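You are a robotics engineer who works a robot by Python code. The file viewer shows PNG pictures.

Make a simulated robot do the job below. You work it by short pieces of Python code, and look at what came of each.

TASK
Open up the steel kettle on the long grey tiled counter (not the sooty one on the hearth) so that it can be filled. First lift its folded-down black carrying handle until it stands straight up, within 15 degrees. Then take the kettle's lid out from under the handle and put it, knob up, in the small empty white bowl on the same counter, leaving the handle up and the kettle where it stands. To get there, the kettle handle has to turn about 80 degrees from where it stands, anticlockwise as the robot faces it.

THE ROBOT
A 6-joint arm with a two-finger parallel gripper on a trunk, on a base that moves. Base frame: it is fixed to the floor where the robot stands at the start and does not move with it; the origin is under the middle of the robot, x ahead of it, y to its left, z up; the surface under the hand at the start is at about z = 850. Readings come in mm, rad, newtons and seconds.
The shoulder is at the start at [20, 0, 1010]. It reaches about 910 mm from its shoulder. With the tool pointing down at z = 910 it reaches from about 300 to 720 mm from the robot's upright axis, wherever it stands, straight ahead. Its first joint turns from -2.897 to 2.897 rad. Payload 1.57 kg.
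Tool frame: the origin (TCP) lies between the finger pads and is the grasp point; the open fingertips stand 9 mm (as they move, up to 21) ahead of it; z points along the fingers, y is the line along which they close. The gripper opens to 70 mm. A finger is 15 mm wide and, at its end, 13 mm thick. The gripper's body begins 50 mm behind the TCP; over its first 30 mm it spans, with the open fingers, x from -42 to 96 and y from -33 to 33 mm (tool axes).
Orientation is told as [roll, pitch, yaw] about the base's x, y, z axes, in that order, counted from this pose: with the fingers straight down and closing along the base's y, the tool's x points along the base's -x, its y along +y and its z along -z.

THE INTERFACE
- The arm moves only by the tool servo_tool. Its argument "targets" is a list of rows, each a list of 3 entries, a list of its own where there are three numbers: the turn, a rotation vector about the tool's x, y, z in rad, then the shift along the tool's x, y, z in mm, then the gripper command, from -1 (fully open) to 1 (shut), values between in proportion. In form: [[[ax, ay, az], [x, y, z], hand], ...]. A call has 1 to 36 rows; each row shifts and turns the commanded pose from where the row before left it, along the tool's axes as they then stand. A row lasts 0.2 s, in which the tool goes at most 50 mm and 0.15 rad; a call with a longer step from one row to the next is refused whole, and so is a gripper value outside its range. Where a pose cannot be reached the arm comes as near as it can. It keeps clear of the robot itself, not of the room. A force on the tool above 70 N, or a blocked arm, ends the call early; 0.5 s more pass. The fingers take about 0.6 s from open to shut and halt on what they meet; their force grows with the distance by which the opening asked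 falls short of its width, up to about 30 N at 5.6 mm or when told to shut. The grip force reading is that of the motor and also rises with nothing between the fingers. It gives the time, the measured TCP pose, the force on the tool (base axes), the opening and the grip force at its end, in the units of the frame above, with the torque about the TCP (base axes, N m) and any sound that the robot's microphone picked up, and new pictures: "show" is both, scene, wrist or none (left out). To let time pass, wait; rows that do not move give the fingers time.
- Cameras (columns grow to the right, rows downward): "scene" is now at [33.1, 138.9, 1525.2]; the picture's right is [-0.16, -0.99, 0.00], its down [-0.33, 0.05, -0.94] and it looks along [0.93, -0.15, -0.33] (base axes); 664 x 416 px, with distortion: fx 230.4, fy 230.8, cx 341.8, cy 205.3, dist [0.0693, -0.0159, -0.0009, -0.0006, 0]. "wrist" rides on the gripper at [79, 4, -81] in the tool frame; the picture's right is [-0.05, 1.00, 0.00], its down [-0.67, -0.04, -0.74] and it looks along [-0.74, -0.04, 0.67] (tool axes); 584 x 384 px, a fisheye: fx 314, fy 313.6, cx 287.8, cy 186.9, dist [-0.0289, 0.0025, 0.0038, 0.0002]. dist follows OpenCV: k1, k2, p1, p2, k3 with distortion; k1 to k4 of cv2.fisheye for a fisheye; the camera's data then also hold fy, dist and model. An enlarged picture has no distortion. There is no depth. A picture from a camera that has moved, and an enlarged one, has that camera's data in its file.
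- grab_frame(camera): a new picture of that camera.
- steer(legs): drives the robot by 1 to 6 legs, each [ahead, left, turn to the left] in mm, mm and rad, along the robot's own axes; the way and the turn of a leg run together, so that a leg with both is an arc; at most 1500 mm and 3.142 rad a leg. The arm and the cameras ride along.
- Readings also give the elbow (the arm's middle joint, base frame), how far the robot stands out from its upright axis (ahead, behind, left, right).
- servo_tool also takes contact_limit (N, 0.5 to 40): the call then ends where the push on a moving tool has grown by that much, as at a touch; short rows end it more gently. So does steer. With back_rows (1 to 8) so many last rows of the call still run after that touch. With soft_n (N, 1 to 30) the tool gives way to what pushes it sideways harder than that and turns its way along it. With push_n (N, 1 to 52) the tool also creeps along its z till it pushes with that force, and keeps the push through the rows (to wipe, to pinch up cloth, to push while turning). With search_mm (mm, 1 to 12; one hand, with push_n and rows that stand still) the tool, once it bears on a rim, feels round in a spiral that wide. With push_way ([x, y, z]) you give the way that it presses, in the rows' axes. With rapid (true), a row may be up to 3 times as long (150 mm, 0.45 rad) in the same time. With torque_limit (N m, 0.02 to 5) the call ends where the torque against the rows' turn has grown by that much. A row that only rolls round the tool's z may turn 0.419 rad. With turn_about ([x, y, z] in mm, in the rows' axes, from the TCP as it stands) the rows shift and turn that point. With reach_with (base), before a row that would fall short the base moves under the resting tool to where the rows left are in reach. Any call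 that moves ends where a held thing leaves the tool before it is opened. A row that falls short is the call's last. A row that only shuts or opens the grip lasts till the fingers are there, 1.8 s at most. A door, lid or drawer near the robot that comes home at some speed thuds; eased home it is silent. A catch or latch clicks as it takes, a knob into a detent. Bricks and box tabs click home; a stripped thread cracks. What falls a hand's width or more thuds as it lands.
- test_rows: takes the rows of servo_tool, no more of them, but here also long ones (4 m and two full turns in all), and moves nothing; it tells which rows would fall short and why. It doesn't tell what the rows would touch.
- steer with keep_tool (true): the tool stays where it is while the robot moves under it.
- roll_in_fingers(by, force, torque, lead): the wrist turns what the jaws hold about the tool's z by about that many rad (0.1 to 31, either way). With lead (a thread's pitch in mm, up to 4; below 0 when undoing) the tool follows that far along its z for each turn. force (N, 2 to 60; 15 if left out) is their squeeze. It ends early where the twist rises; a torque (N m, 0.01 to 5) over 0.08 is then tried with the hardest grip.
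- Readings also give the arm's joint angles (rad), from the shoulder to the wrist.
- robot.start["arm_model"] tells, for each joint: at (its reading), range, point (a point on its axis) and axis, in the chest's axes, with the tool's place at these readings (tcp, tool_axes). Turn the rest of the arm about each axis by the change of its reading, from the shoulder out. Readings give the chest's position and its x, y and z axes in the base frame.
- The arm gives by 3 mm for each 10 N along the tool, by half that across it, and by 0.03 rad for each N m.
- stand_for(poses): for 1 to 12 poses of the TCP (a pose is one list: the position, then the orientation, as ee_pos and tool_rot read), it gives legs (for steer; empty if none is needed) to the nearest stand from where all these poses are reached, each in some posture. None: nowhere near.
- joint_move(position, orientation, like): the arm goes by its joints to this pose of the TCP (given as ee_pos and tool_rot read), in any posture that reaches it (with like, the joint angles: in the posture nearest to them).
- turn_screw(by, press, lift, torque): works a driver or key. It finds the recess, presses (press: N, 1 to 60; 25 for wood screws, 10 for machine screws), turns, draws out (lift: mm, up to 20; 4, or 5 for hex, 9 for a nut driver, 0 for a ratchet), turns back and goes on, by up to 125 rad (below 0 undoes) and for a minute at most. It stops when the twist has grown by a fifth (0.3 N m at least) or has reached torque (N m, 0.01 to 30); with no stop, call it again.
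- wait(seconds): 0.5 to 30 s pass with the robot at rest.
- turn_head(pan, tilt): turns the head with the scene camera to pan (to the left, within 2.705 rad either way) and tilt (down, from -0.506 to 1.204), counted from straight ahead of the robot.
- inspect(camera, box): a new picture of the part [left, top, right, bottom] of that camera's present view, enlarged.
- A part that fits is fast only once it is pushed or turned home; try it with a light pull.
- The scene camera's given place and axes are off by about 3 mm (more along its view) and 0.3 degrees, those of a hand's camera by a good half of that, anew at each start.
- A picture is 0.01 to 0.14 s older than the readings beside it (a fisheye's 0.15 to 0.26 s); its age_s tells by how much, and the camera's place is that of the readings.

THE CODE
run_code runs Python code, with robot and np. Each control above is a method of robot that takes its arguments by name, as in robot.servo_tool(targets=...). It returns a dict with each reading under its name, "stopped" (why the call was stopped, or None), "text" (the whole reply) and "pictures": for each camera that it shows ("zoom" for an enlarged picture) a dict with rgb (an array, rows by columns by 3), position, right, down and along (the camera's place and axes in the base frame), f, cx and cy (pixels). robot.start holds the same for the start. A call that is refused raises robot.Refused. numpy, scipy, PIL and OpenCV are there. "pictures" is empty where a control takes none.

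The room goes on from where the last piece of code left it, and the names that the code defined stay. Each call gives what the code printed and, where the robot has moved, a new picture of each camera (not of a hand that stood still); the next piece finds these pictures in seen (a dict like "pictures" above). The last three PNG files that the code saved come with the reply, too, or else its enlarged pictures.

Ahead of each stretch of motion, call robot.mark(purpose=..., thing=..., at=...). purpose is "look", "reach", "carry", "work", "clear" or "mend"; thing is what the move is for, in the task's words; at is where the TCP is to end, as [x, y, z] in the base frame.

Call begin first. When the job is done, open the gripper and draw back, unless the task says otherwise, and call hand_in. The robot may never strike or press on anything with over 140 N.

Request:
begin()

```text
The code runs in /workdir/runs/start0.
clock: 0.0
ee_pos: [355.7, -198.6, 1203.3]
tool_rot: [0.0, -0.001, -0.002]
ft_force: [-0.6, -0.2, -0.1]
moment: [-0.02, -0.01, 0.0]
grip_width: 69.7
finger_force: 0.1
joint angles: [0.534, -0.021, 0.0, 1.632, 0.0, 1.531, -0.532]
elbow: [45.2, -16.5, 1372.3]
robot x, y, heading: [2.6, 1.9, -0.001]
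stands out: [409.0, 325.0, 285.0, 285.0]
chest position: [0.8, 0.9, 1008.8]
chest axes: [[1.0, 0.0, -0.0007], [0.0, 1.0, -0.0001], [0.0007, 0.0001, 1.0]]
head pan, tilt: [-0.162, 0.335]
at 0 s; pictures: scene, wrist
```

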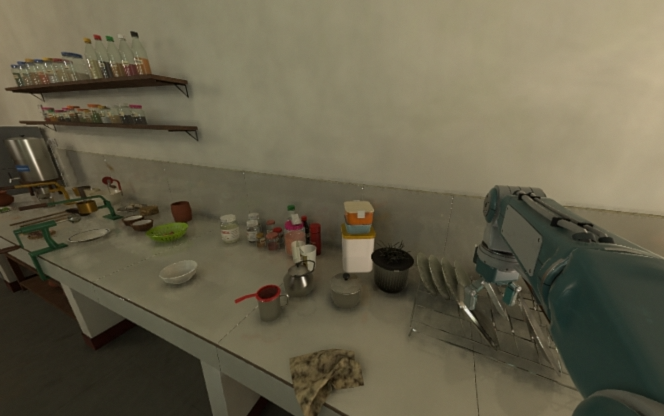

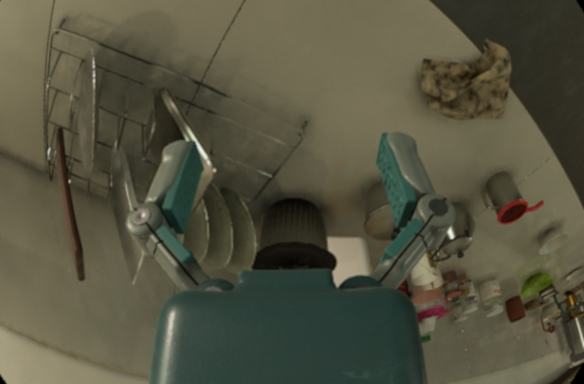

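```python
print(robot.start['text'])
print(robot.start['arm_model'])
for k,v in robot.start['pictures'].items():
    print(k,{a:b for a,b in v.items() if a!='rgb'})
r=robot.inspect(camera='scene',box=[260,240,340,310])
z1=r['pictures']['zoom']; print({a:b for a,b in z1.items() if a!='rgb'}, z1['rgb'].shape)
r=robot.inspect(camera='scene',box=[140,190,420,380])
z2=r['pictures']['zoom']
r=robot.inspect(camera='wrist',box=[400,160,560,300])
z3=r['pictures']['zoom']
```

```text
clock: 0.0
ee_pos: [355.7, -198.6, 1203.3]
tool_rot: [0.0, -0.001, -0.002]
ft_force: [-0.6, -0.2, -0.1]
moment: [-0.02, -0.01, 0.0]
grip_width: 69.7
finger_force: 0.1
joint angles: [0.534, -0.021, 0.0, 1.632, 0.0, 1.531, -0.532]
elbow: [45.2, -16.5, 1372.3]
robot x, y, heading: [2.6, 1.9, -0.001]
stands out: [409.0, 325.0, 285.0, 285.0]
chest position: [0.8, 0.9, 1008.8]
chest axes: [[1.0, 0.0, -0.0007], [0.0, 1.0, -0.0001], [0.0007, 0.0001, 1.0]]
head pan, tilt: [-0.162, 0.335]
{'at': [0.53459, -0.02129, 0.0, 1.63276, -0.00017, 1.52978, -0.53285], 'range': [[-2.86234, 2.86234], [-1.46608, 2.05949], [0.0, 0.0], [0.03491, 2.56563], [-2.86234, 2.86234], [-2.00713, 2.00713], [-3.00197, 3.00197]], 'point': [[19.4, -0.1, -166.4], [19.3, -0.2, 1.1], [17.2, 1.0, 109.8], [45.1, -15.6, 364.0], [144.9, -74.7, 397.4], [354.1, -198.6, 387.7], [354.1, -198.6, 317.7]], 'axis': [[0.0007, 0.0001, -1.0], [0.5095, 0.8605, 0.0005], [0.0, 0.0, 0.0], [0.5095, 0.8605, 0.0005], [0.8598, -0.509, -0.0401], [0.5094, 0.8605, 0.0003], [0.0008, -0.0002, -1.0]], 'slides': [False, False, False, False, False, False, False], 'tcp': [354.2, -198.6, 196.6], 'tool_axes': [[-1.0, 0.0016, -0.0008], [0.0016, 1.0, -0.0002], [0.0008, -0.0002, -1.0]]}
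scene {'position': array([  33.1,  138.9, 1525.2]), 'right': array([-1.615e-01, -9.869e-01,  3.000e-04]), 'down': array([-0.3259,  0.0531, -0.9439]), 'along': array([ 0.9315, -0.1526, -0.3302]), 'f': 230.4, 'cx': 341.8, 'cy': 205.3, 'fy': 230.8, 'dist': array([ 0.0693, -0.0159, -0.0009, -0.0006,  0.    ]), 'model': 'radial', 'age_s': 0.043}
wrist {'position': array([ 277.9, -193.9, 1284.2]), 'right': array([0.0546, 0.9985, 0.0019]), 'down': array([ 0.6666, -0.0379,  0.7445]), 'along': array([ 0.7434, -0.0394, -0.6677]), 'f': 314.0, 'cx': 287.8, 'cy': 186.9, 'fy': 313.6, 'dist': array([-0.0289,  0.0025,  0.0038,  0.0002]), 'model': 'fisheye', 'age_s': 0.221}
{'position': array([  33.1,  138.9, 1525.2]), 'right': array([-1.615e-01, -9.869e-01,  3.000e-04]), 'down': array([-0.3259,  0.0531, -0.9439]), 'along': array([ 0.9315, -0.1526, -0.3302]), 'f': 1386.4, 'cx': 580.7, 'cy': -206.6, 'age_s': 0.043} (415, 664, 3)
at 0 s; pictures: 002_zoom.png, 003_zoom.png, 004_zoom.png
```

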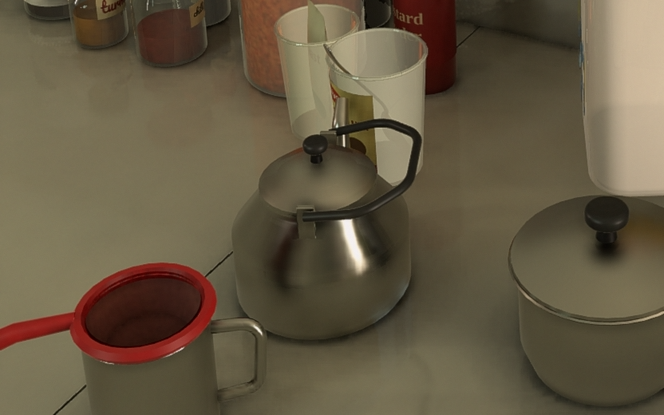

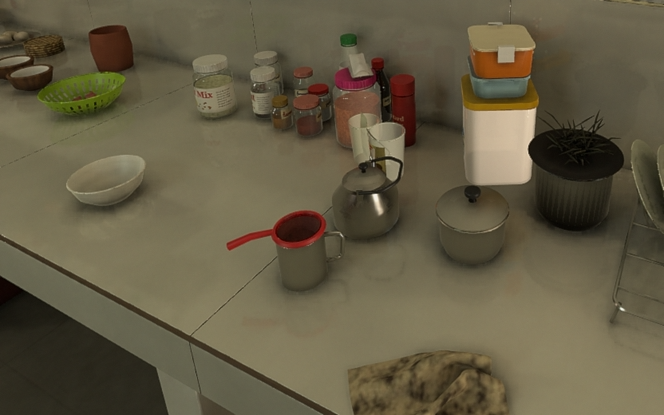

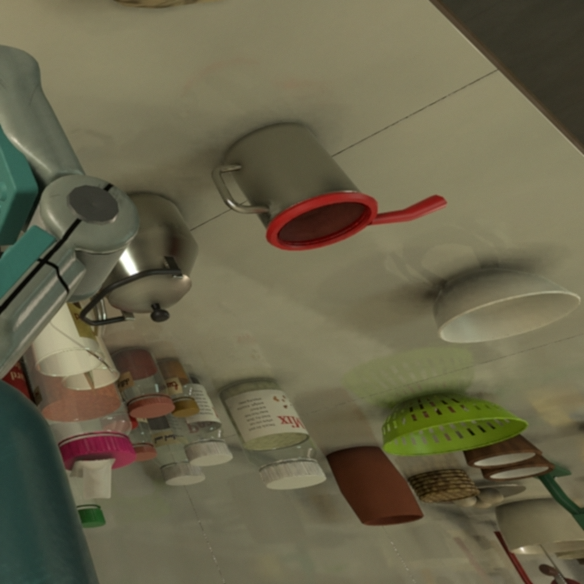

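```python
import cv2
from PIL import Image
from scipy.spatial.transform import Rotation as Rot
np.set_printoptions(precision=3,suppress=True)
def ray(p,u,v):
    K=np.array([[p['f'],0,p['cx']],[0,p.get('fy',p['f']),p['cy']],[0,0,1.]])
    pt=np.array([[[u,v]]],float)
    if p.get('model')=='fisheye': n=cv2.fisheye.undistortPoints(pt,K,np.array(p['dist']))[0,0]
    elif p.get('model')=='radial': n=cv2.undistortPoints(pt,K,np.array(p['dist']))[0,0]
    else: n=[(u-p['cx'])/p['f'],(v-p['cy'])/p['f']]
    d=n[0]*np.array(p['right'])+n[1]*np.array(p['down'])+np.array(p['along'])
    return np.array(p['position'],float),d/np.linalg.norm(d)
def proj(p,X):
    X=np.atleast_2d(np.array(X,float))-p['position']
    c=np.stack([X@p['right'],X@p['down'],X@p['along']],1)
    K=np.array([[p['f'],0,p['cx']],[0,p.get('fy',p['f']),p['cy']],[0,0,1.]])
    if p.get('model')=='fisheye': return cv2.fisheye.projectPoints(c[None],np.zeros(3),np.zeros(3),K,np.array(p['dist']))[0][0]
    if p.get('model')=='radial': return cv2.projectPoints(c,np.zeros(3),np.zeros(3),K,np.array(p['dist']))[0][:,0]
    return np.stack([c[:,0]/c[:,2]*p['f']+p['cx'],c[:,1]/c[:,2]*p['f']+p['cy']],1)
def onz(p,u,v,z):
    o,d=ray(p,u,v); return o+d*(z-o[2])/d[2]
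def tri(*obs):
    A=np.zeros((3,3));b=np.zeros(3);rs=[]
    for p,u,v in obs:
        o,d=ray(p,u,v);M=np.eye(3)-np.outer(d,d);A+=M;b+=M@o;rs.append((o,M))
    X=np.linalg.solve(A,b)
    return X,[round(float(np.linalg.norm(M@(X-o))),1) for o,M in rs]
def zoom(cam,box):
    return robot.inspect(camera=cam,box=[int(b) for b in box])['pictures']['zoom']
def save(p,name,s=1):
    im=Image.fromarray(p['rgb'] if isinstance(p,dict) else p)
    if s!=1: im=im.resize((int(im.width*s),int(im.height*s)),Image.BICUBIC)
    im.save(name)
zs=zoom('scene',[280,250,322,300]); save(zs,'zs.png',2)
zw=zoom('wrist',[435,222,480,267]); save(zw,'zw.png',1.5)
print({a:b for a,b in zw.items() if a!='rgb'},zs['rgb'].shape,zw['rgb'].shape)
```

```text
{'position': array([ 277.9, -193.9, 1284.2]), 'right': array([0.055, 0.999, 0.002]), 'down': array([ 0.667, -0.038,  0.745]), 'along': array([ 0.743, -0.039, -0.668]), 'f': 2178.6, 'cx': -1065.5, 'cy': -174.9, 'age_s': 0.221} (415, 664, 3) (584, 584, 3)
at 0 s; pictures: zs.png, zw.png
```

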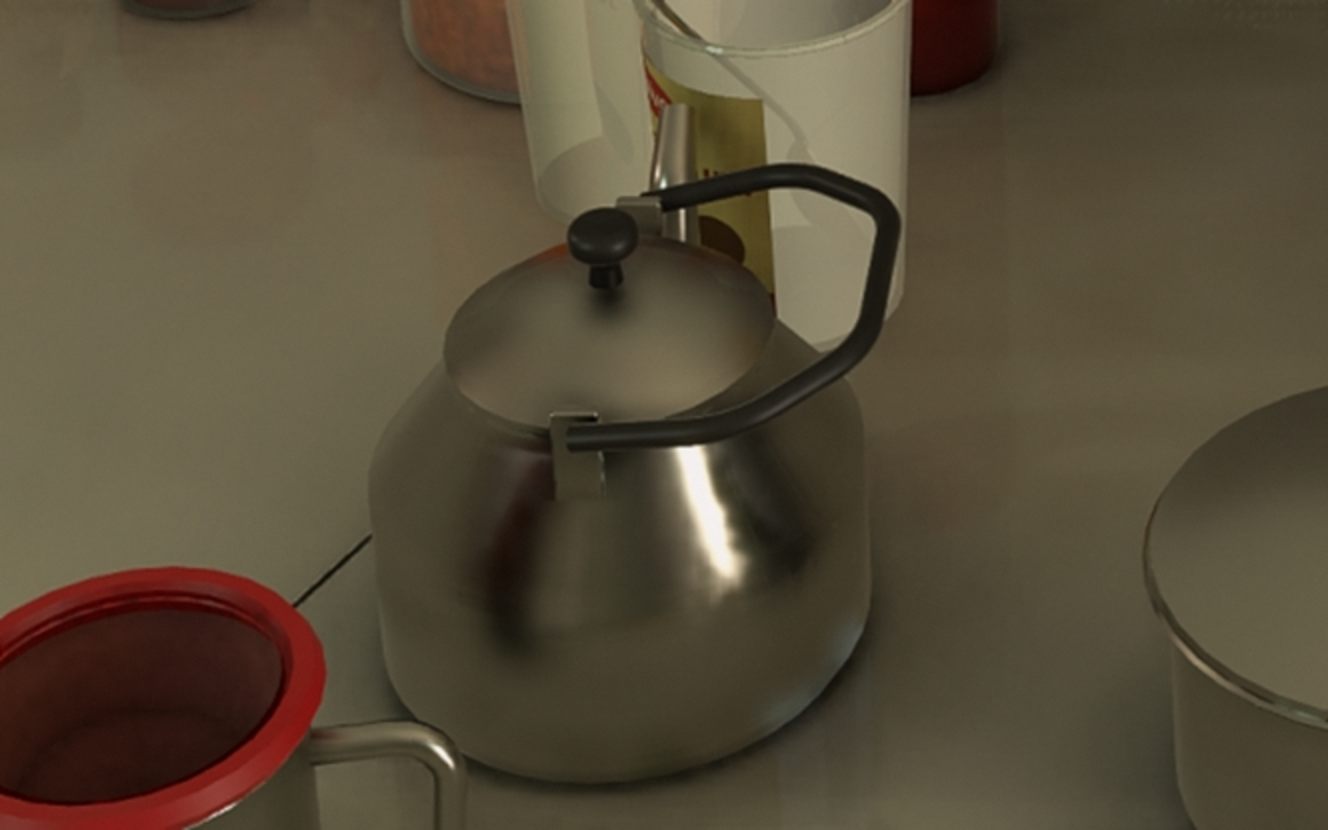

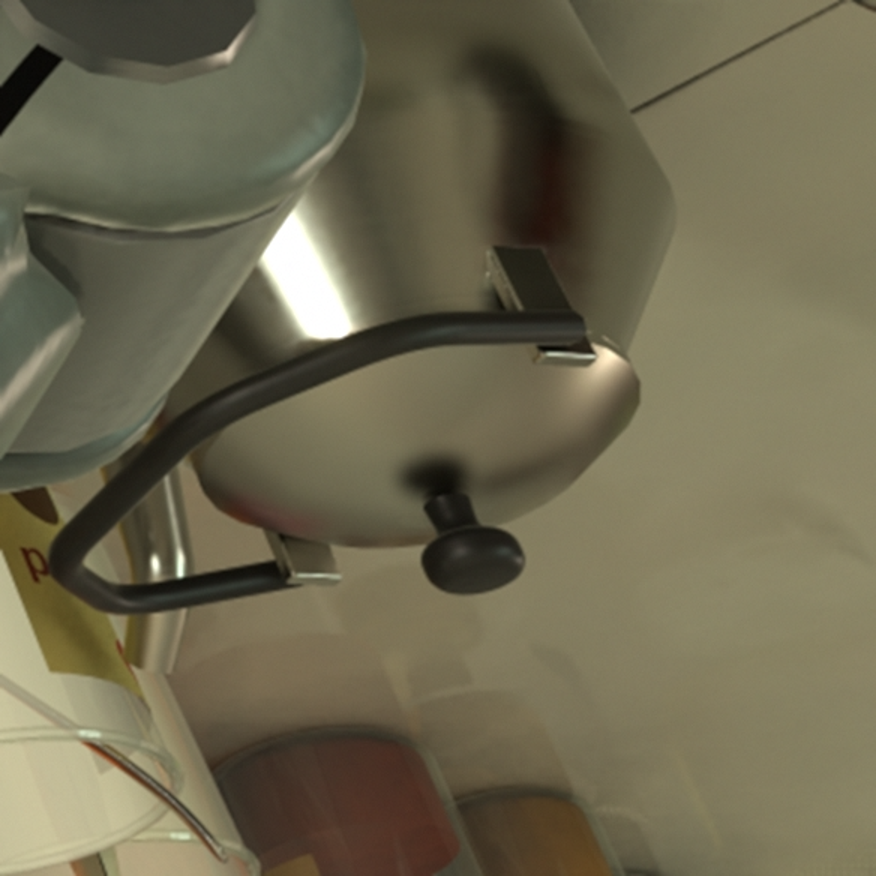

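```python
def S(u,v): return (zs,u/2,v/2)
def W(u,v): return (zw,u/1.5,v/1.5)
print('knob',tri(S(603,236),W(473,560)))
print('knob base',tri(S(606,283),W(447,503)))
print('near lug top',tri(S(575,414),W(565,357)))
print('far lug top',tri(S(638,201),W(313,578)))
print('near handle end',tri(S(570,438),W(583,326)))
print('spout tip',tri(S(678,106),W(150,670)))
print('near bend1',tri(S(722,428),W(425,329)))
print('far bend1',tri(S(795,175),W(120,600)))
print('near bend2',tri(S(862,345),W(195,422)))
print('far bend2',tri(S(888,212),W(65,560)))
sc=robot.start['pictures']['scene'];wr=robot.start['pictures']['wrist']
print('tile joint at edge',tri((z2,191,337),(z3,499,69)))
print('strainer tip',tri((z2,229,246),(z3,444,202)))
for n,(u,v) in dict(e1=(191,337),e2=(0,237),e3=(335,412),bowl=(106,190),mug=(303,275),pot=(470,245)).items(): print(n,onz(z2,u,v,850))
print('bowl rim centre',tri((z2,106,175),(z3,509,316)))
zb=zoom('scene',[150,250,206,292]); save(zb,'zb.png',1.5)
zwb=zoom('wrist',[525,215,580,265]); save(zwb,'zwb.png',1.5)
```

```text
knob (array([893.399, 187.057, 970.477]), [1.7, 1.7])
knob base (array([892.779, 187.034, 957.662]), [2.2, 2.2])
near lug top (array([848.431, 194.213, 950.973]), [2.1, 2.1])
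far lug top (array([938.127, 179.901, 951.098]), [1.6, 1.6])
near handle end (array([841.343, 195.426, 948.896]), [1.7, 1.7])
spout tip (array([999.708, 169.84 , 941.647]), [1.9, 1.9])
near bend1 (array([830.749, 159.116, 954.941]), [1.6, 1.6])
far bend1 (array([938.924, 138.578, 954.418]), [1.8, 1.8])
near bend2 (array([856.219, 124.445, 957.853]), [2.5, 2.5])
far bend2 (array([908.376, 115.345, 960.339]), [1.8, 1.8])
tile joint at edge (array([669.742, 441.336, 852.235]), [3.6, 3.6])
strainer tip (array([754.857, 397.08 , 936.075]), [2.3, 2.3])
e1 [666.954 441.188 850.   ]
e2 [949.462 860.176 850.   ]
e3 [521.12  224.185 850.   ]
bowl [1073.228  733.8    850.   ]
mug [763.548 292.948 850.   ]
pot [788.13    1.624 850.   ]
bowl rim centre (array([1046.876,  710.099,  905.539]), [2.6, 2.6])
at 0 s; pictures: zb.png, zwb.png
```

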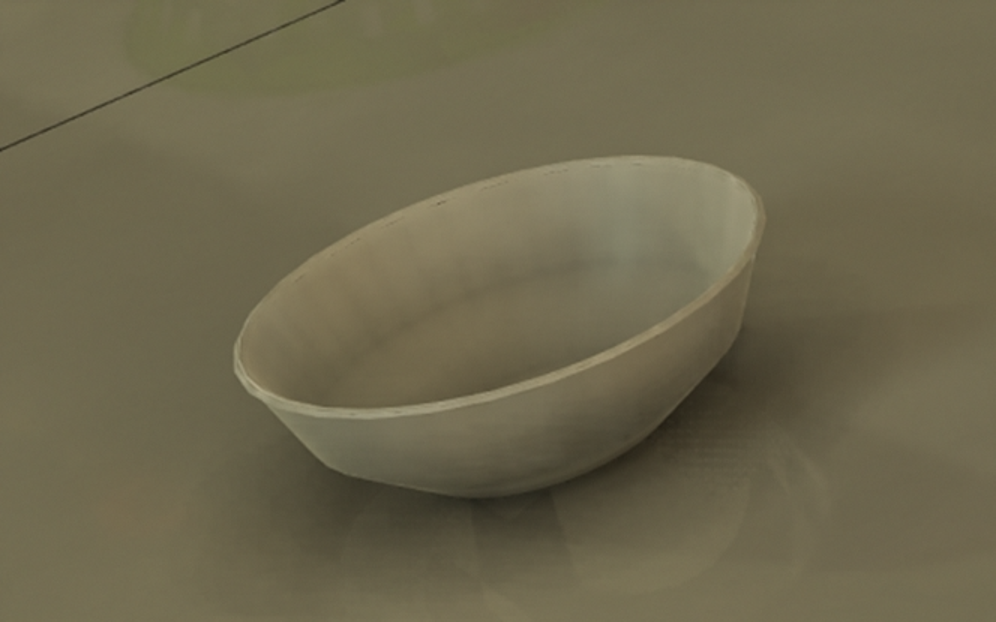

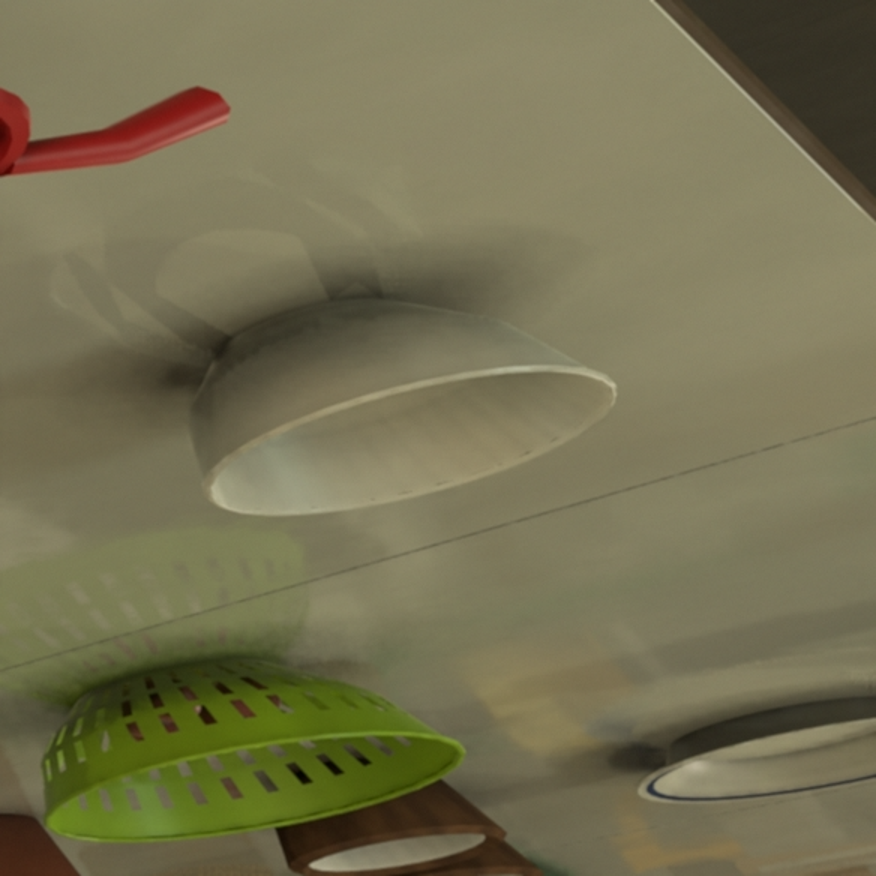

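```python
from scipy.optimize import least_squares
def fitcircle(obs,x0):
    def res(x):
        out=[]
        for p,pts in obs:
            th=np.linspace(0,2*np.pi,1441)
            C=proj(p,np.stack([x[0]+x[3]*np.cos(th),x[1]+x[3]*np.sin(th),np.full_like(th,x[2])],1))
            for q in pts:
                i=np.argmin(((C[:-1]-q)**2).sum(1)); t=C[i+1]-C[i]; t/=np.linalg.norm(t)
                d=q-C[i]; out.append(t[0]*d[1]-t[1]*d[0])
        return np.array(out)
    s=least_squares(res,x0,diff_step=None,x_scale=1.0); return s.x,np.sqrt(np.mean(s.fun**2))
b1=np.array([(235,360),(260,300),(350,233),(500,176),(630,155),(720,168),(765,215),(740,270),(650,338),(520,390),(380,417),(280,405)])/1.5
b2=np.array([(203,485),(250,441),(350,401),(450,374),(550,365),(617,388),(580,432),(500,471),(400,498),(280,516),(225,510)])/1.5
print(fitcircle([(zb,b1),(zwb,b2)],[1047,710,903,75]))
zg=zoom('scene',[450,220,560,330]); save(zg,'zg.png',1.5)
robot.mark(purpose='look',thing='floor along the counter',at=[355.7,-198.6,1203.3])
r=robot.turn_head(pan=0.45,tilt=0.85)
print(r['text']); sc2=r['pictures']['scene']; save(sc2,'sc2.png',2)
```

```text
(array([1047.344,  707.288,  908.266,   68.341]), np.float64(2.993400722082981))
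clock: 1.4
ee_pos: [355.5, -198.2, 1203.0]
tool_rot: [0.0, 0.001, -0.002]
ft_force: [-0.2, -0.7, 0.0]
moment: [0.0, -0.01, -0.06]
grip_width: 69.7
finger_force: 0.1
joint angles: [0.534, -0.023, 0.0, 1.634, 0.0, 1.529, -0.532]
elbow: [45.2, -16.5, 1372.3]
robot x, y, heading: [2.6, 1.9, -0.001]
stands out: [409.0, 325.0, 314.0, 285.0]
chest position: [0.8, 0.9, 1008.8]
chest axes: [[1.0, 0.0, -0.0007], [0.0, 1.0, -0.0002], [0.0007, 0.0002, 1.0]]
head pan, tilt: [0.449, 0.852]
at 1 s; pictures: scene, wrist, zg.png, sc2.png
```

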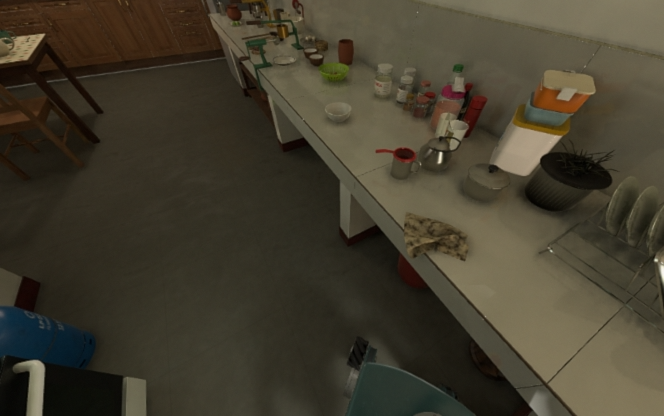

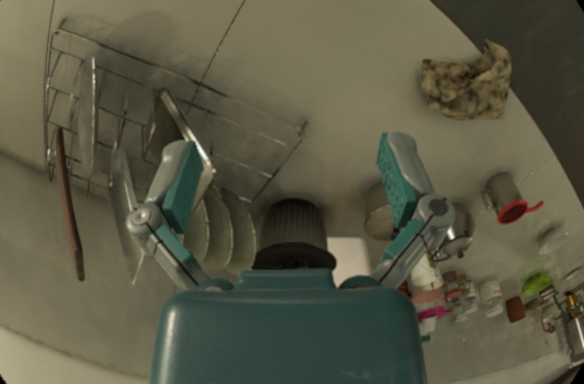

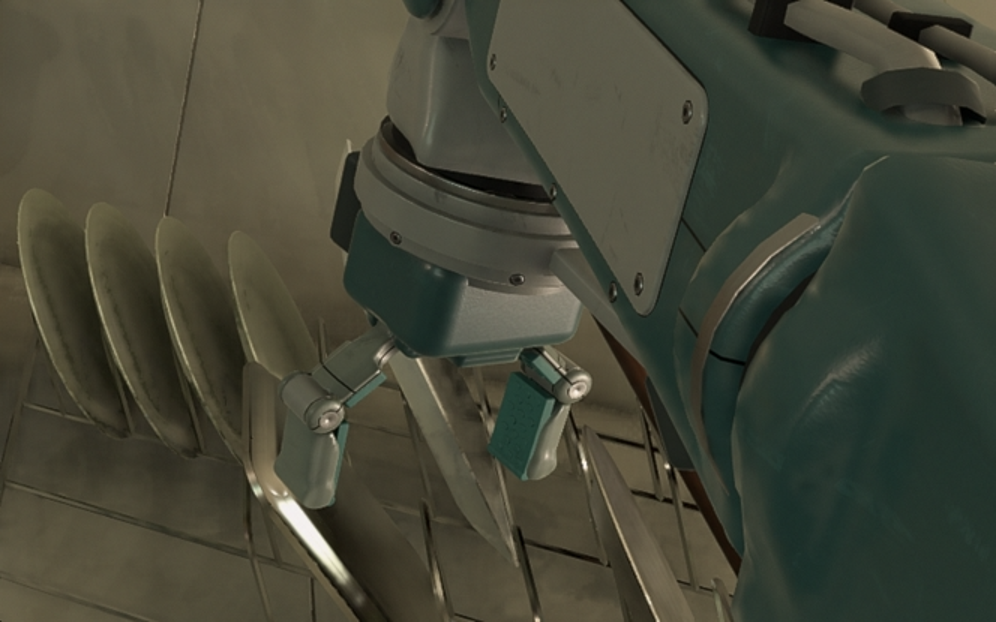

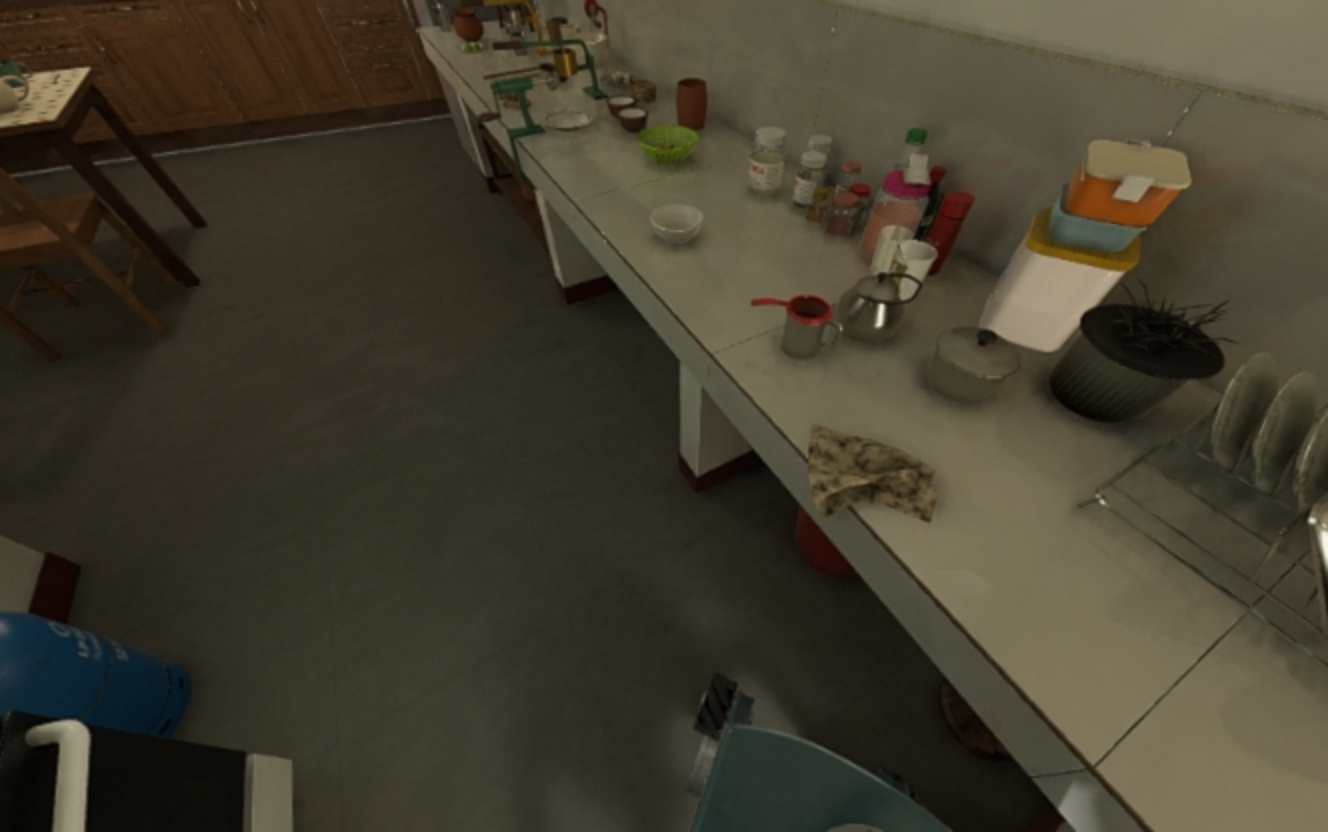

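```python
print({a:b for a,b in sc2.items() if a!='rgb'})
e=[onz(sc2,u/2,v/2,850) for u,v in [(712,352),(1093,767),(574,203)]]
print(e)
sd=np.array([.559,.829,0]); nd=np.array([.829,-.559,0])
def ns(X): return np.array([X@nd,X@sd,X[2]]).round(0)
print([ns(x) for x in e])
for n,(u,v,z) in dict(p1=(696,492,0),p2=(678,468,0),p3=(566,304,0),bucket=(800,550,0),pot=(945,710,0),wheelfront=(716,675,76),wheelL=(696,725,76),gas=(190,690,0),hearth=(80,567,0),pil0=(1060,810,0),pil0top=(1060,785,750),stove=(293,760,850)).items():
    X=onz(sc2,u/2,v/2,z); print(n,X.round(0),ns(X))
za=zoom('scene',[320,300,600,416]); save(za,'za.png',1.5)
zk=zoom('scene',[400,70,500,190]); save(zk,'zk.png',2)
zs2=zoom('scene',[415,130,467,176]); save(zs2,'zs2.png',2)
```

```text
{'position': array([  11.5,  187.9, 1480.1]), 'right': array([ 0.434, -0.901, -0.   ]), 'down': array([-0.678, -0.327, -0.658]), 'along': array([ 0.593,  0.286, -0.753]), 'f': 230.4, 'cx': 341.8, 'cy': 205.3, 'fy': 230.8, 'dist': array([ 0.069, -0.016, -0.001, -0.001,  0.   ]), 'model': 'radial', 'age_s': 0.023}
[array([676.057, 443.971, 850.   ]), array([ 247.792, -174.175,  850.   ]), array([1091.551, 1062.574,  850.   ])]
[array([312., 746., 850.]), array([303.,  -6., 850.]), array([ 311., 1491.,  850.])]
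p1 [839. 536.   0.] [396. 913.   0.]
p2 [905. 643.   0.] [ 391. 1038.    0.]
p3 [1582. 1636.    0.] [ 397. 2240.    0.]
bucket [789. 130.   0.] [581. 549.   0.]
pot [ 528. -334.    0.] [625.  18.   0.]
wheelfront [314. 238.  76.] [127. 373.  76.]
wheelL [194. 241.  76.] [ 26. 308.  76.]
gas [-290. 1508.    0.] [-1084.  1088.     0.]
hearth [-224. 2163.    0.] [-1395.  1668.     0.]
pil0 [ 440. -587.    0.] [ 693. -241.    0.]
pil0top [ 248. -196.  750.] [315. -24. 750.]
stove [-112.  586.  850.] [-420.  423.  850.]
at 1 s; pictures: za.png, zk.png, zs2.png
```

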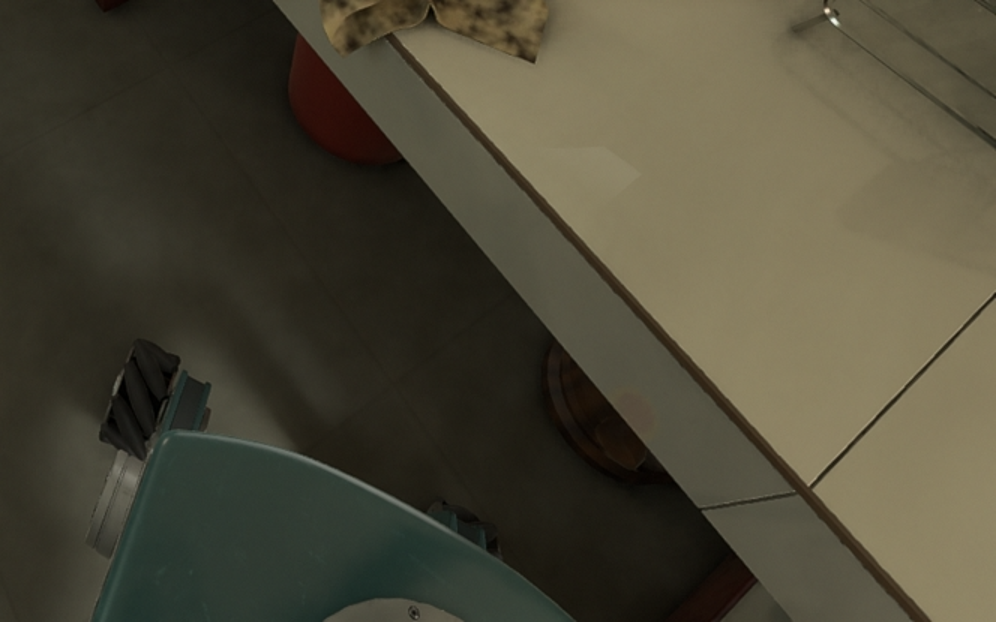

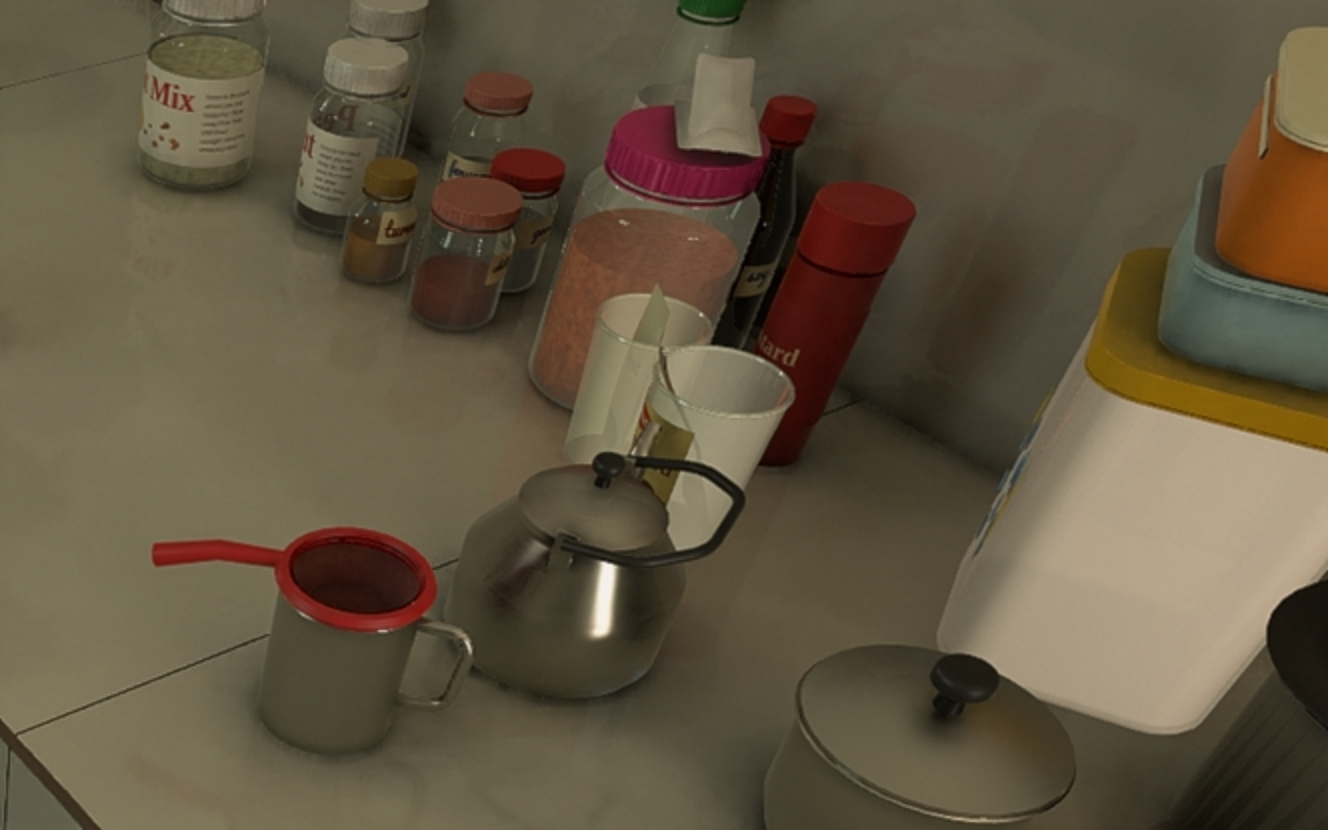

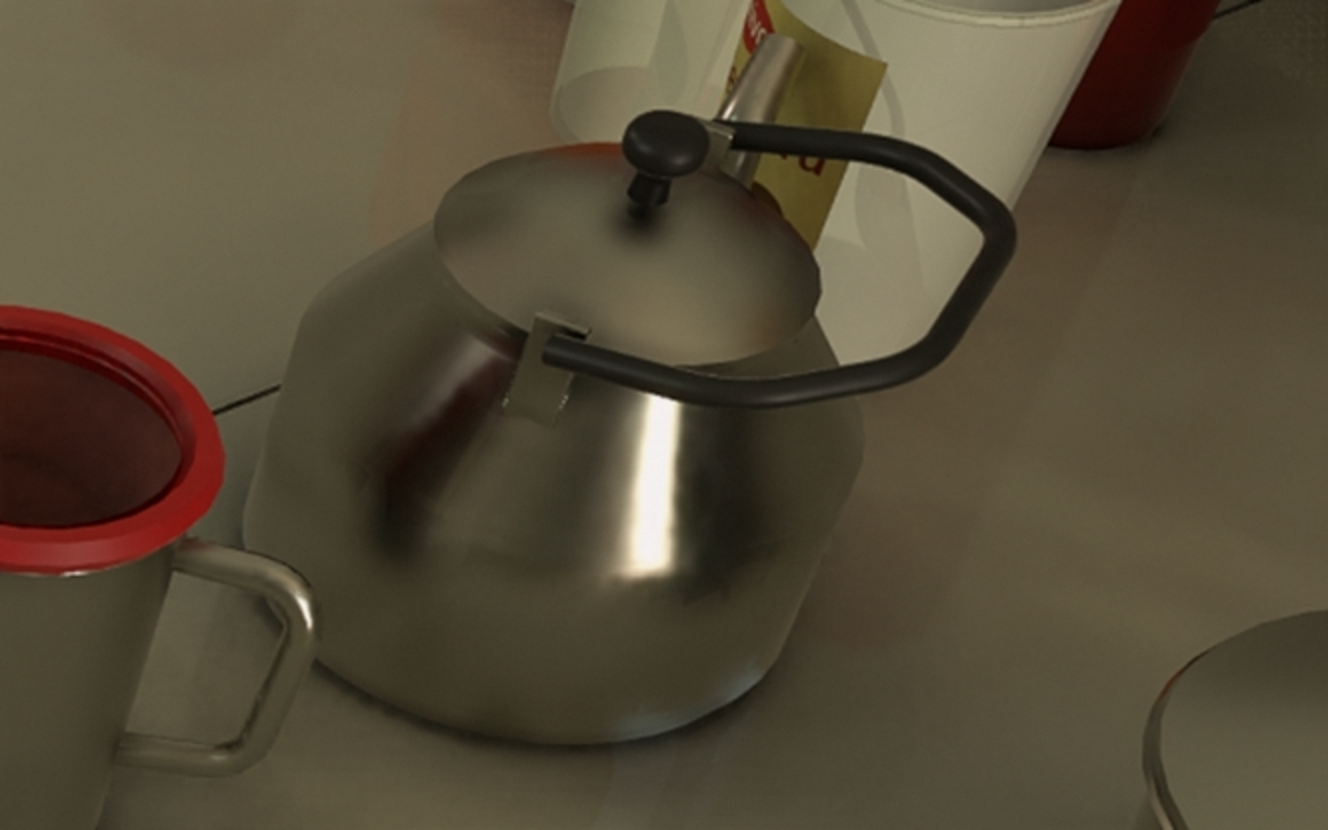

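```python
zc=zoom('scene',[0,300,200,416]); save(zc,'zc.png',1.5)
print(ns(onz(za,700/1.5,585/1.5,0)))
am=robot.start['arm_model']
AT=np.array(am['at']);PT=np.array(am['point']);AX=np.array(am['axis']);RG=np.array(am['range']);JI=[0,1,3,4,5,6]
def fk(q6):
    q=np.zeros(7);q[JI]=q6
    R=np.eye(3);t=np.zeros(3);pts=[]
    for i in JI:
        pts.append(R@PT[i]+t)
        Ri=Rot.from_rotvec(AX[i]/np.linalg.norm(AX[i])*(q[i]-AT[i])).as_matrix()
        t=t+R@(PT[i]-Ri@PT[i]);R=R@Ri
    return R@np.array(am['tcp'])+t,R@np.array(am['tool_axes']).T,pts
def Rz(a): return Rot.from_rotvec([0,0,a]).as_matrix()
def ik(P,R,base,q0):
    B=Rz(base[2]);Pc=B.T@(P-np.array([base[0],base[1],1008]));Rc=B.T@R
    def res(q):
        p,r,_=fk(q);return np.r_[p-Pc,200*Rot.from_matrix(r@Rc.T).as_rotvec()]
    s=least_squares(res,np.clip(q0,RG[JI,0]+1e-3,RG[JI,1]-1e-3),bounds=(RG[JI,0],RG[JI,1]))
    return s.x,np.linalg.norm(s.fun)
R0=np.diag([-1.,1,-1])
up=np.array([0,0,1.])
def rot(ax,deg): return Rot.from_rotvec(np.array(ax)/np.linalg.norm(ax)*np.radians(deg)).as_matrix()
H=np.array([893.3,187,946.5]);ya=np.radians(-9.5)
a=np.array([np.cos(ya),np.sin(ya),0]);l=np.cross(up,a)
def handle_pose(phi,th0,lean,back=12):
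    # phi: handle's angle above level
    R=rot(a,th0)@rot(l,-lean)@Rz(ya)@R0
    bar=H+69*(-l*np.cos(np.radians(10))+up*np.sin(np.radians(10)))
    P=bar-back*R[:,2]
    Q=rot(a,-(phi-10))
    return H+Q@(P-H),Q@R
def lidR(h,e):
    e=np.radians(e);z=h*np.cos(e)-up*np.sin(e);x=up*np.cos(e)+h*np.sin(e)
    return np.stack([x,np.cross(z,x),z],1)
print(handle_pose(10,30,15),handle_pose(90,30,15))
q00=AT[JI]
for s_ in (780,860,940):
  for n_ in (0,):
    bp=nd*n_+sd*s_;base=[bp[0],bp[1],np.radians(-34)]
    print('stand',n_,s_,base)
    q=q00
    for phi in (10,50,90):
        P,R=handle_pose(phi,25,15);q,er=ik(P,R,base,q);print(' h',phi,q,round(er,1))
    R=lidR(-l,45);P=H+up*24-13*R[:,2]
    for qq in (q+[0,0,0,0,0,1.5],q+[0,0,0,0,0,-1.5]):
        q2,er=ik(P,R,base,qq);print(' lid',q2,round(er,1))
        if er<1: ql=q2
    q,er=ik(P+l*90+up*15,R,base,ql);print(' out',q,round(er,1))
    for hd in (-99,-70,-45):
        h=Rz(np.radians(hd))@[1,0,0];R=lidR(h,45);P=np.array([1047,708,895])-13*R[:,2]
        q2,er=ik(P,R,base,q);print(' bowl',hd,q2,round(er,1))
for n,(p,u,v,z) in dict(boxL=(zk,940/2,645/2,850),boxR=(zk,1190/2,730/2,850),glass=(zk,700/2,548/2,850),jar=(zk,455/2,325/2,850),pink=(zk,570/2,405/2,850)).items(): print(n,onz(p,u,v,z))
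```

```text
[ 619. -221.    0.]
(array([878.065, 114.777, 968.52 ]), array([[-0.931,  0.143,  0.335],
       [ 0.287,  0.854,  0.434],
       [-0.224,  0.5  , -0.837]])) (array([ 891.702,  196.27 , 1022.951]), array([[-0.985,  0.106,  0.133],
       [-0.036,  0.634, -0.773],
       [-0.166, -0.766, -0.621]]))
stand 0 780 [np.float64(436.02000000000004), np.float64(646.62), np.float64(-0.5934119456780721)]
 h 10 [ 0.423  1.052  0.68   0.482  1.565 -0.833] 0.0
 h 50 [ 0.244  0.605  1.345 -0.047  0.827 -0.681] 0.0
 h 90 [ 0.002  0.463  1.765 -1.418  0.667  0.526] 0.0
 lid [-0.011  0.613  1.553 -0.989  0.885 -1.364] 0.0
 lid [-0.011  0.613  1.553 -0.989  0.885 -1.364] 0.0
 out [-0.168  0.52   1.666 -0.965  0.981 -1.254] 0.0
 bowl -99 [-0.928  0.982  1.093 -0.673  1.521 -0.883] 0.0
 bowl -70 [-0.957  0.789  1.472 -0.907  1.113 -1.035] 0.0
 bowl -45 [-0.933  0.653  1.735 -1.18   0.761 -1.111] 0.0
stand 0 860 [np.float64(480.74000000000007), np.float64(712.9399999999999), np.float64(-0.5934119456780721)]
 h 10 [ 0.525  1.291  0.21   0.481  1.776 -0.816] 11.9
 h 50 [ 0.372  1.268  0.035  0.011  1.688 -0.833] 63.1
 h 90 [ 0.132  1.29   0.035 -0.649  1.571 -0.604] 146.7
 lid [ 0.132  0.625  1.532 -1.003  0.791 -1.461] 0.0
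 lid [ 0.128  1.364  0.035 -0.664  1.695 -2.1  ] 108.5
 out [-0.015  0.502  1.695 -1.01   0.872 -1.327] 0.0
 bowl -99 [-0.847  0.808  1.435 -0.726  1.35  -0.827] 0.0
 bowl -70 [-0.869  0.648  1.744 -1.008  0.985 -0.955] 0.0
 bowl -45 [-0.83   0.53   1.968 -1.358  0.665 -0.98 ] 0.0
stand 0 940 [np.float64(525.46), np.float64(779.26), np.float64(-0.5934119456780721)]
 h 10 [ 0.618  1.294  0.21   0.47   1.709 -0.902] 43.3
 h 50 [ 0.489  0.794  1.016  0.064  0.969 -0.977] 0.0
 h 90 [ 0.31   0.523  1.666 -1.491  0.426  0.397] 0.0
 lid [ 0.269  0.666  1.459 -0.981  0.711 -1.593] 0.0
 lid [ 0.269  0.666  1.459 -0.981  0.711 -1.593] 0.0
 out [ 0.138  0.514  1.675 -1.032  0.77  -1.425] 0.0
 bowl -99 [-0.748  0.677  1.688 -0.802  1.211 -0.794] 0.0
 bowl -70 [-0.757  0.532  1.963 -1.137  0.872 -0.884] 0.0
 bowl -45 [-0.696  0.427  2.159 -1.58   0.58  -0.843] 0.0
boxL [987.466 -30.511 850.   ]
boxR [ 966.857 -164.672  850.   ]
glass [1026.543  115.073  850.   ]
jar [1240.194  325.003  850.   ]
pink [1163.761  224.226  850.   ]
at 1 s; pictures: zc.png
```

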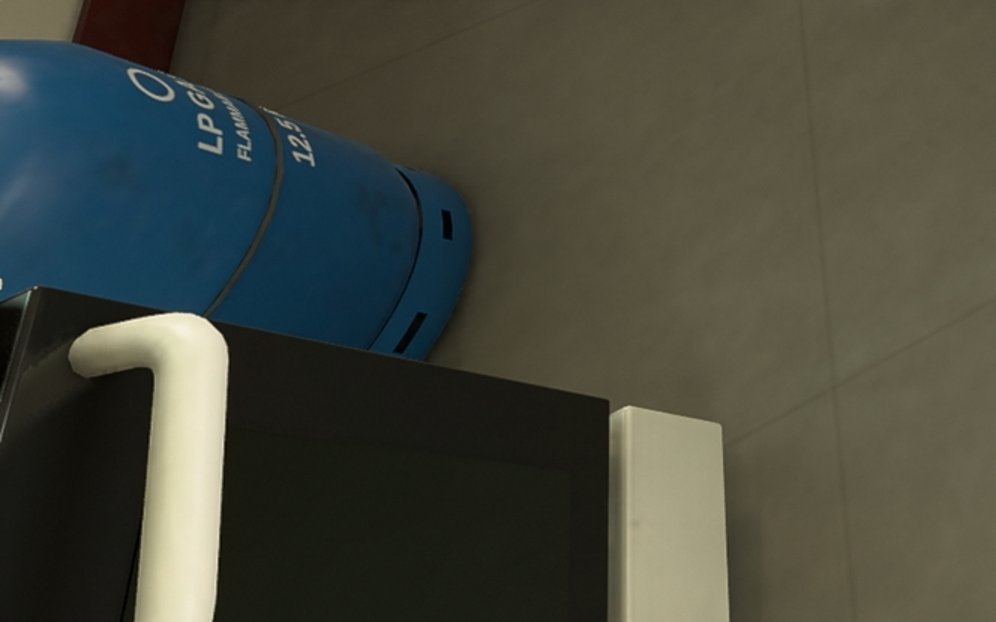

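```python
bp=nd*5+sd*770; th=np.radians(-34)
D=bp[:2]-np.array([2.6,1.9])
V=np.array([[np.sin(th),-(1-np.cos(th))],[1-np.cos(th),np.sin(th)]])/th
leg=np.linalg.solve(V,D); print(leg,bp)
tcp_end=bp+Rz(th)@np.array([353,-200,1203])
robot.mark(purpose='reach',thing='steel kettle on the counter',at=[float(x) for x in tcp_end])
r=robot.steer(legs=[[float(leg[0]),float(leg[1]),float(th)]])
print(r['text']); last=r
sc3=r['pictures']['scene']; wr3=robot.grab_frame(camera='wrist')['pictures']['wrist']
def zat(cam,p,X,hw,hh=None):
    u,v=proj(p,X)[0]; hh=hh or hw
    return zoom(cam,[u-hw,v-hh,u+hw,v+hh])
zs3=zat('scene',sc3,[893,175,935],45,28); save(zs3,'zs3.png',2)
zw3=zat('wrist',wr3,[893,175,940],55); save(zw3,'zw3.png',2)
```

```text
[231.22  743.101] [434.575 635.535   0.   ]
clock: 5.7
ee_pos: [614.7, 263.5, 1203.7]
tool_rot: [0.0, 0.003, -0.601]
ft_force: [0.2, -0.9, -0.4]
moment: [-0.01, 0.01, 0.0]
grip_width: 69.7
finger_force: 0.2
joint angles: [0.538, -0.019, 0.0, 1.63, 0.0, 1.531, -0.534]
elbow: [463.1, 587.4, 1373.2]
robot x, y, heading: [431.1, 627.9, -0.6]
stands out: [409.0, 361.0, 326.0, 328.0]
chest position: [433.3, 627.5, 1008.9]
chest axes: [[0.8263, -0.5633, -0.0007], [0.5633, 0.8263, -0.0006], [0.0009, 0.0001, 1.0]]
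head pan, tilt: [0.449, 0.852]
at 6 s; pictures: scene, wrist, zs3.png, zw3.png
```

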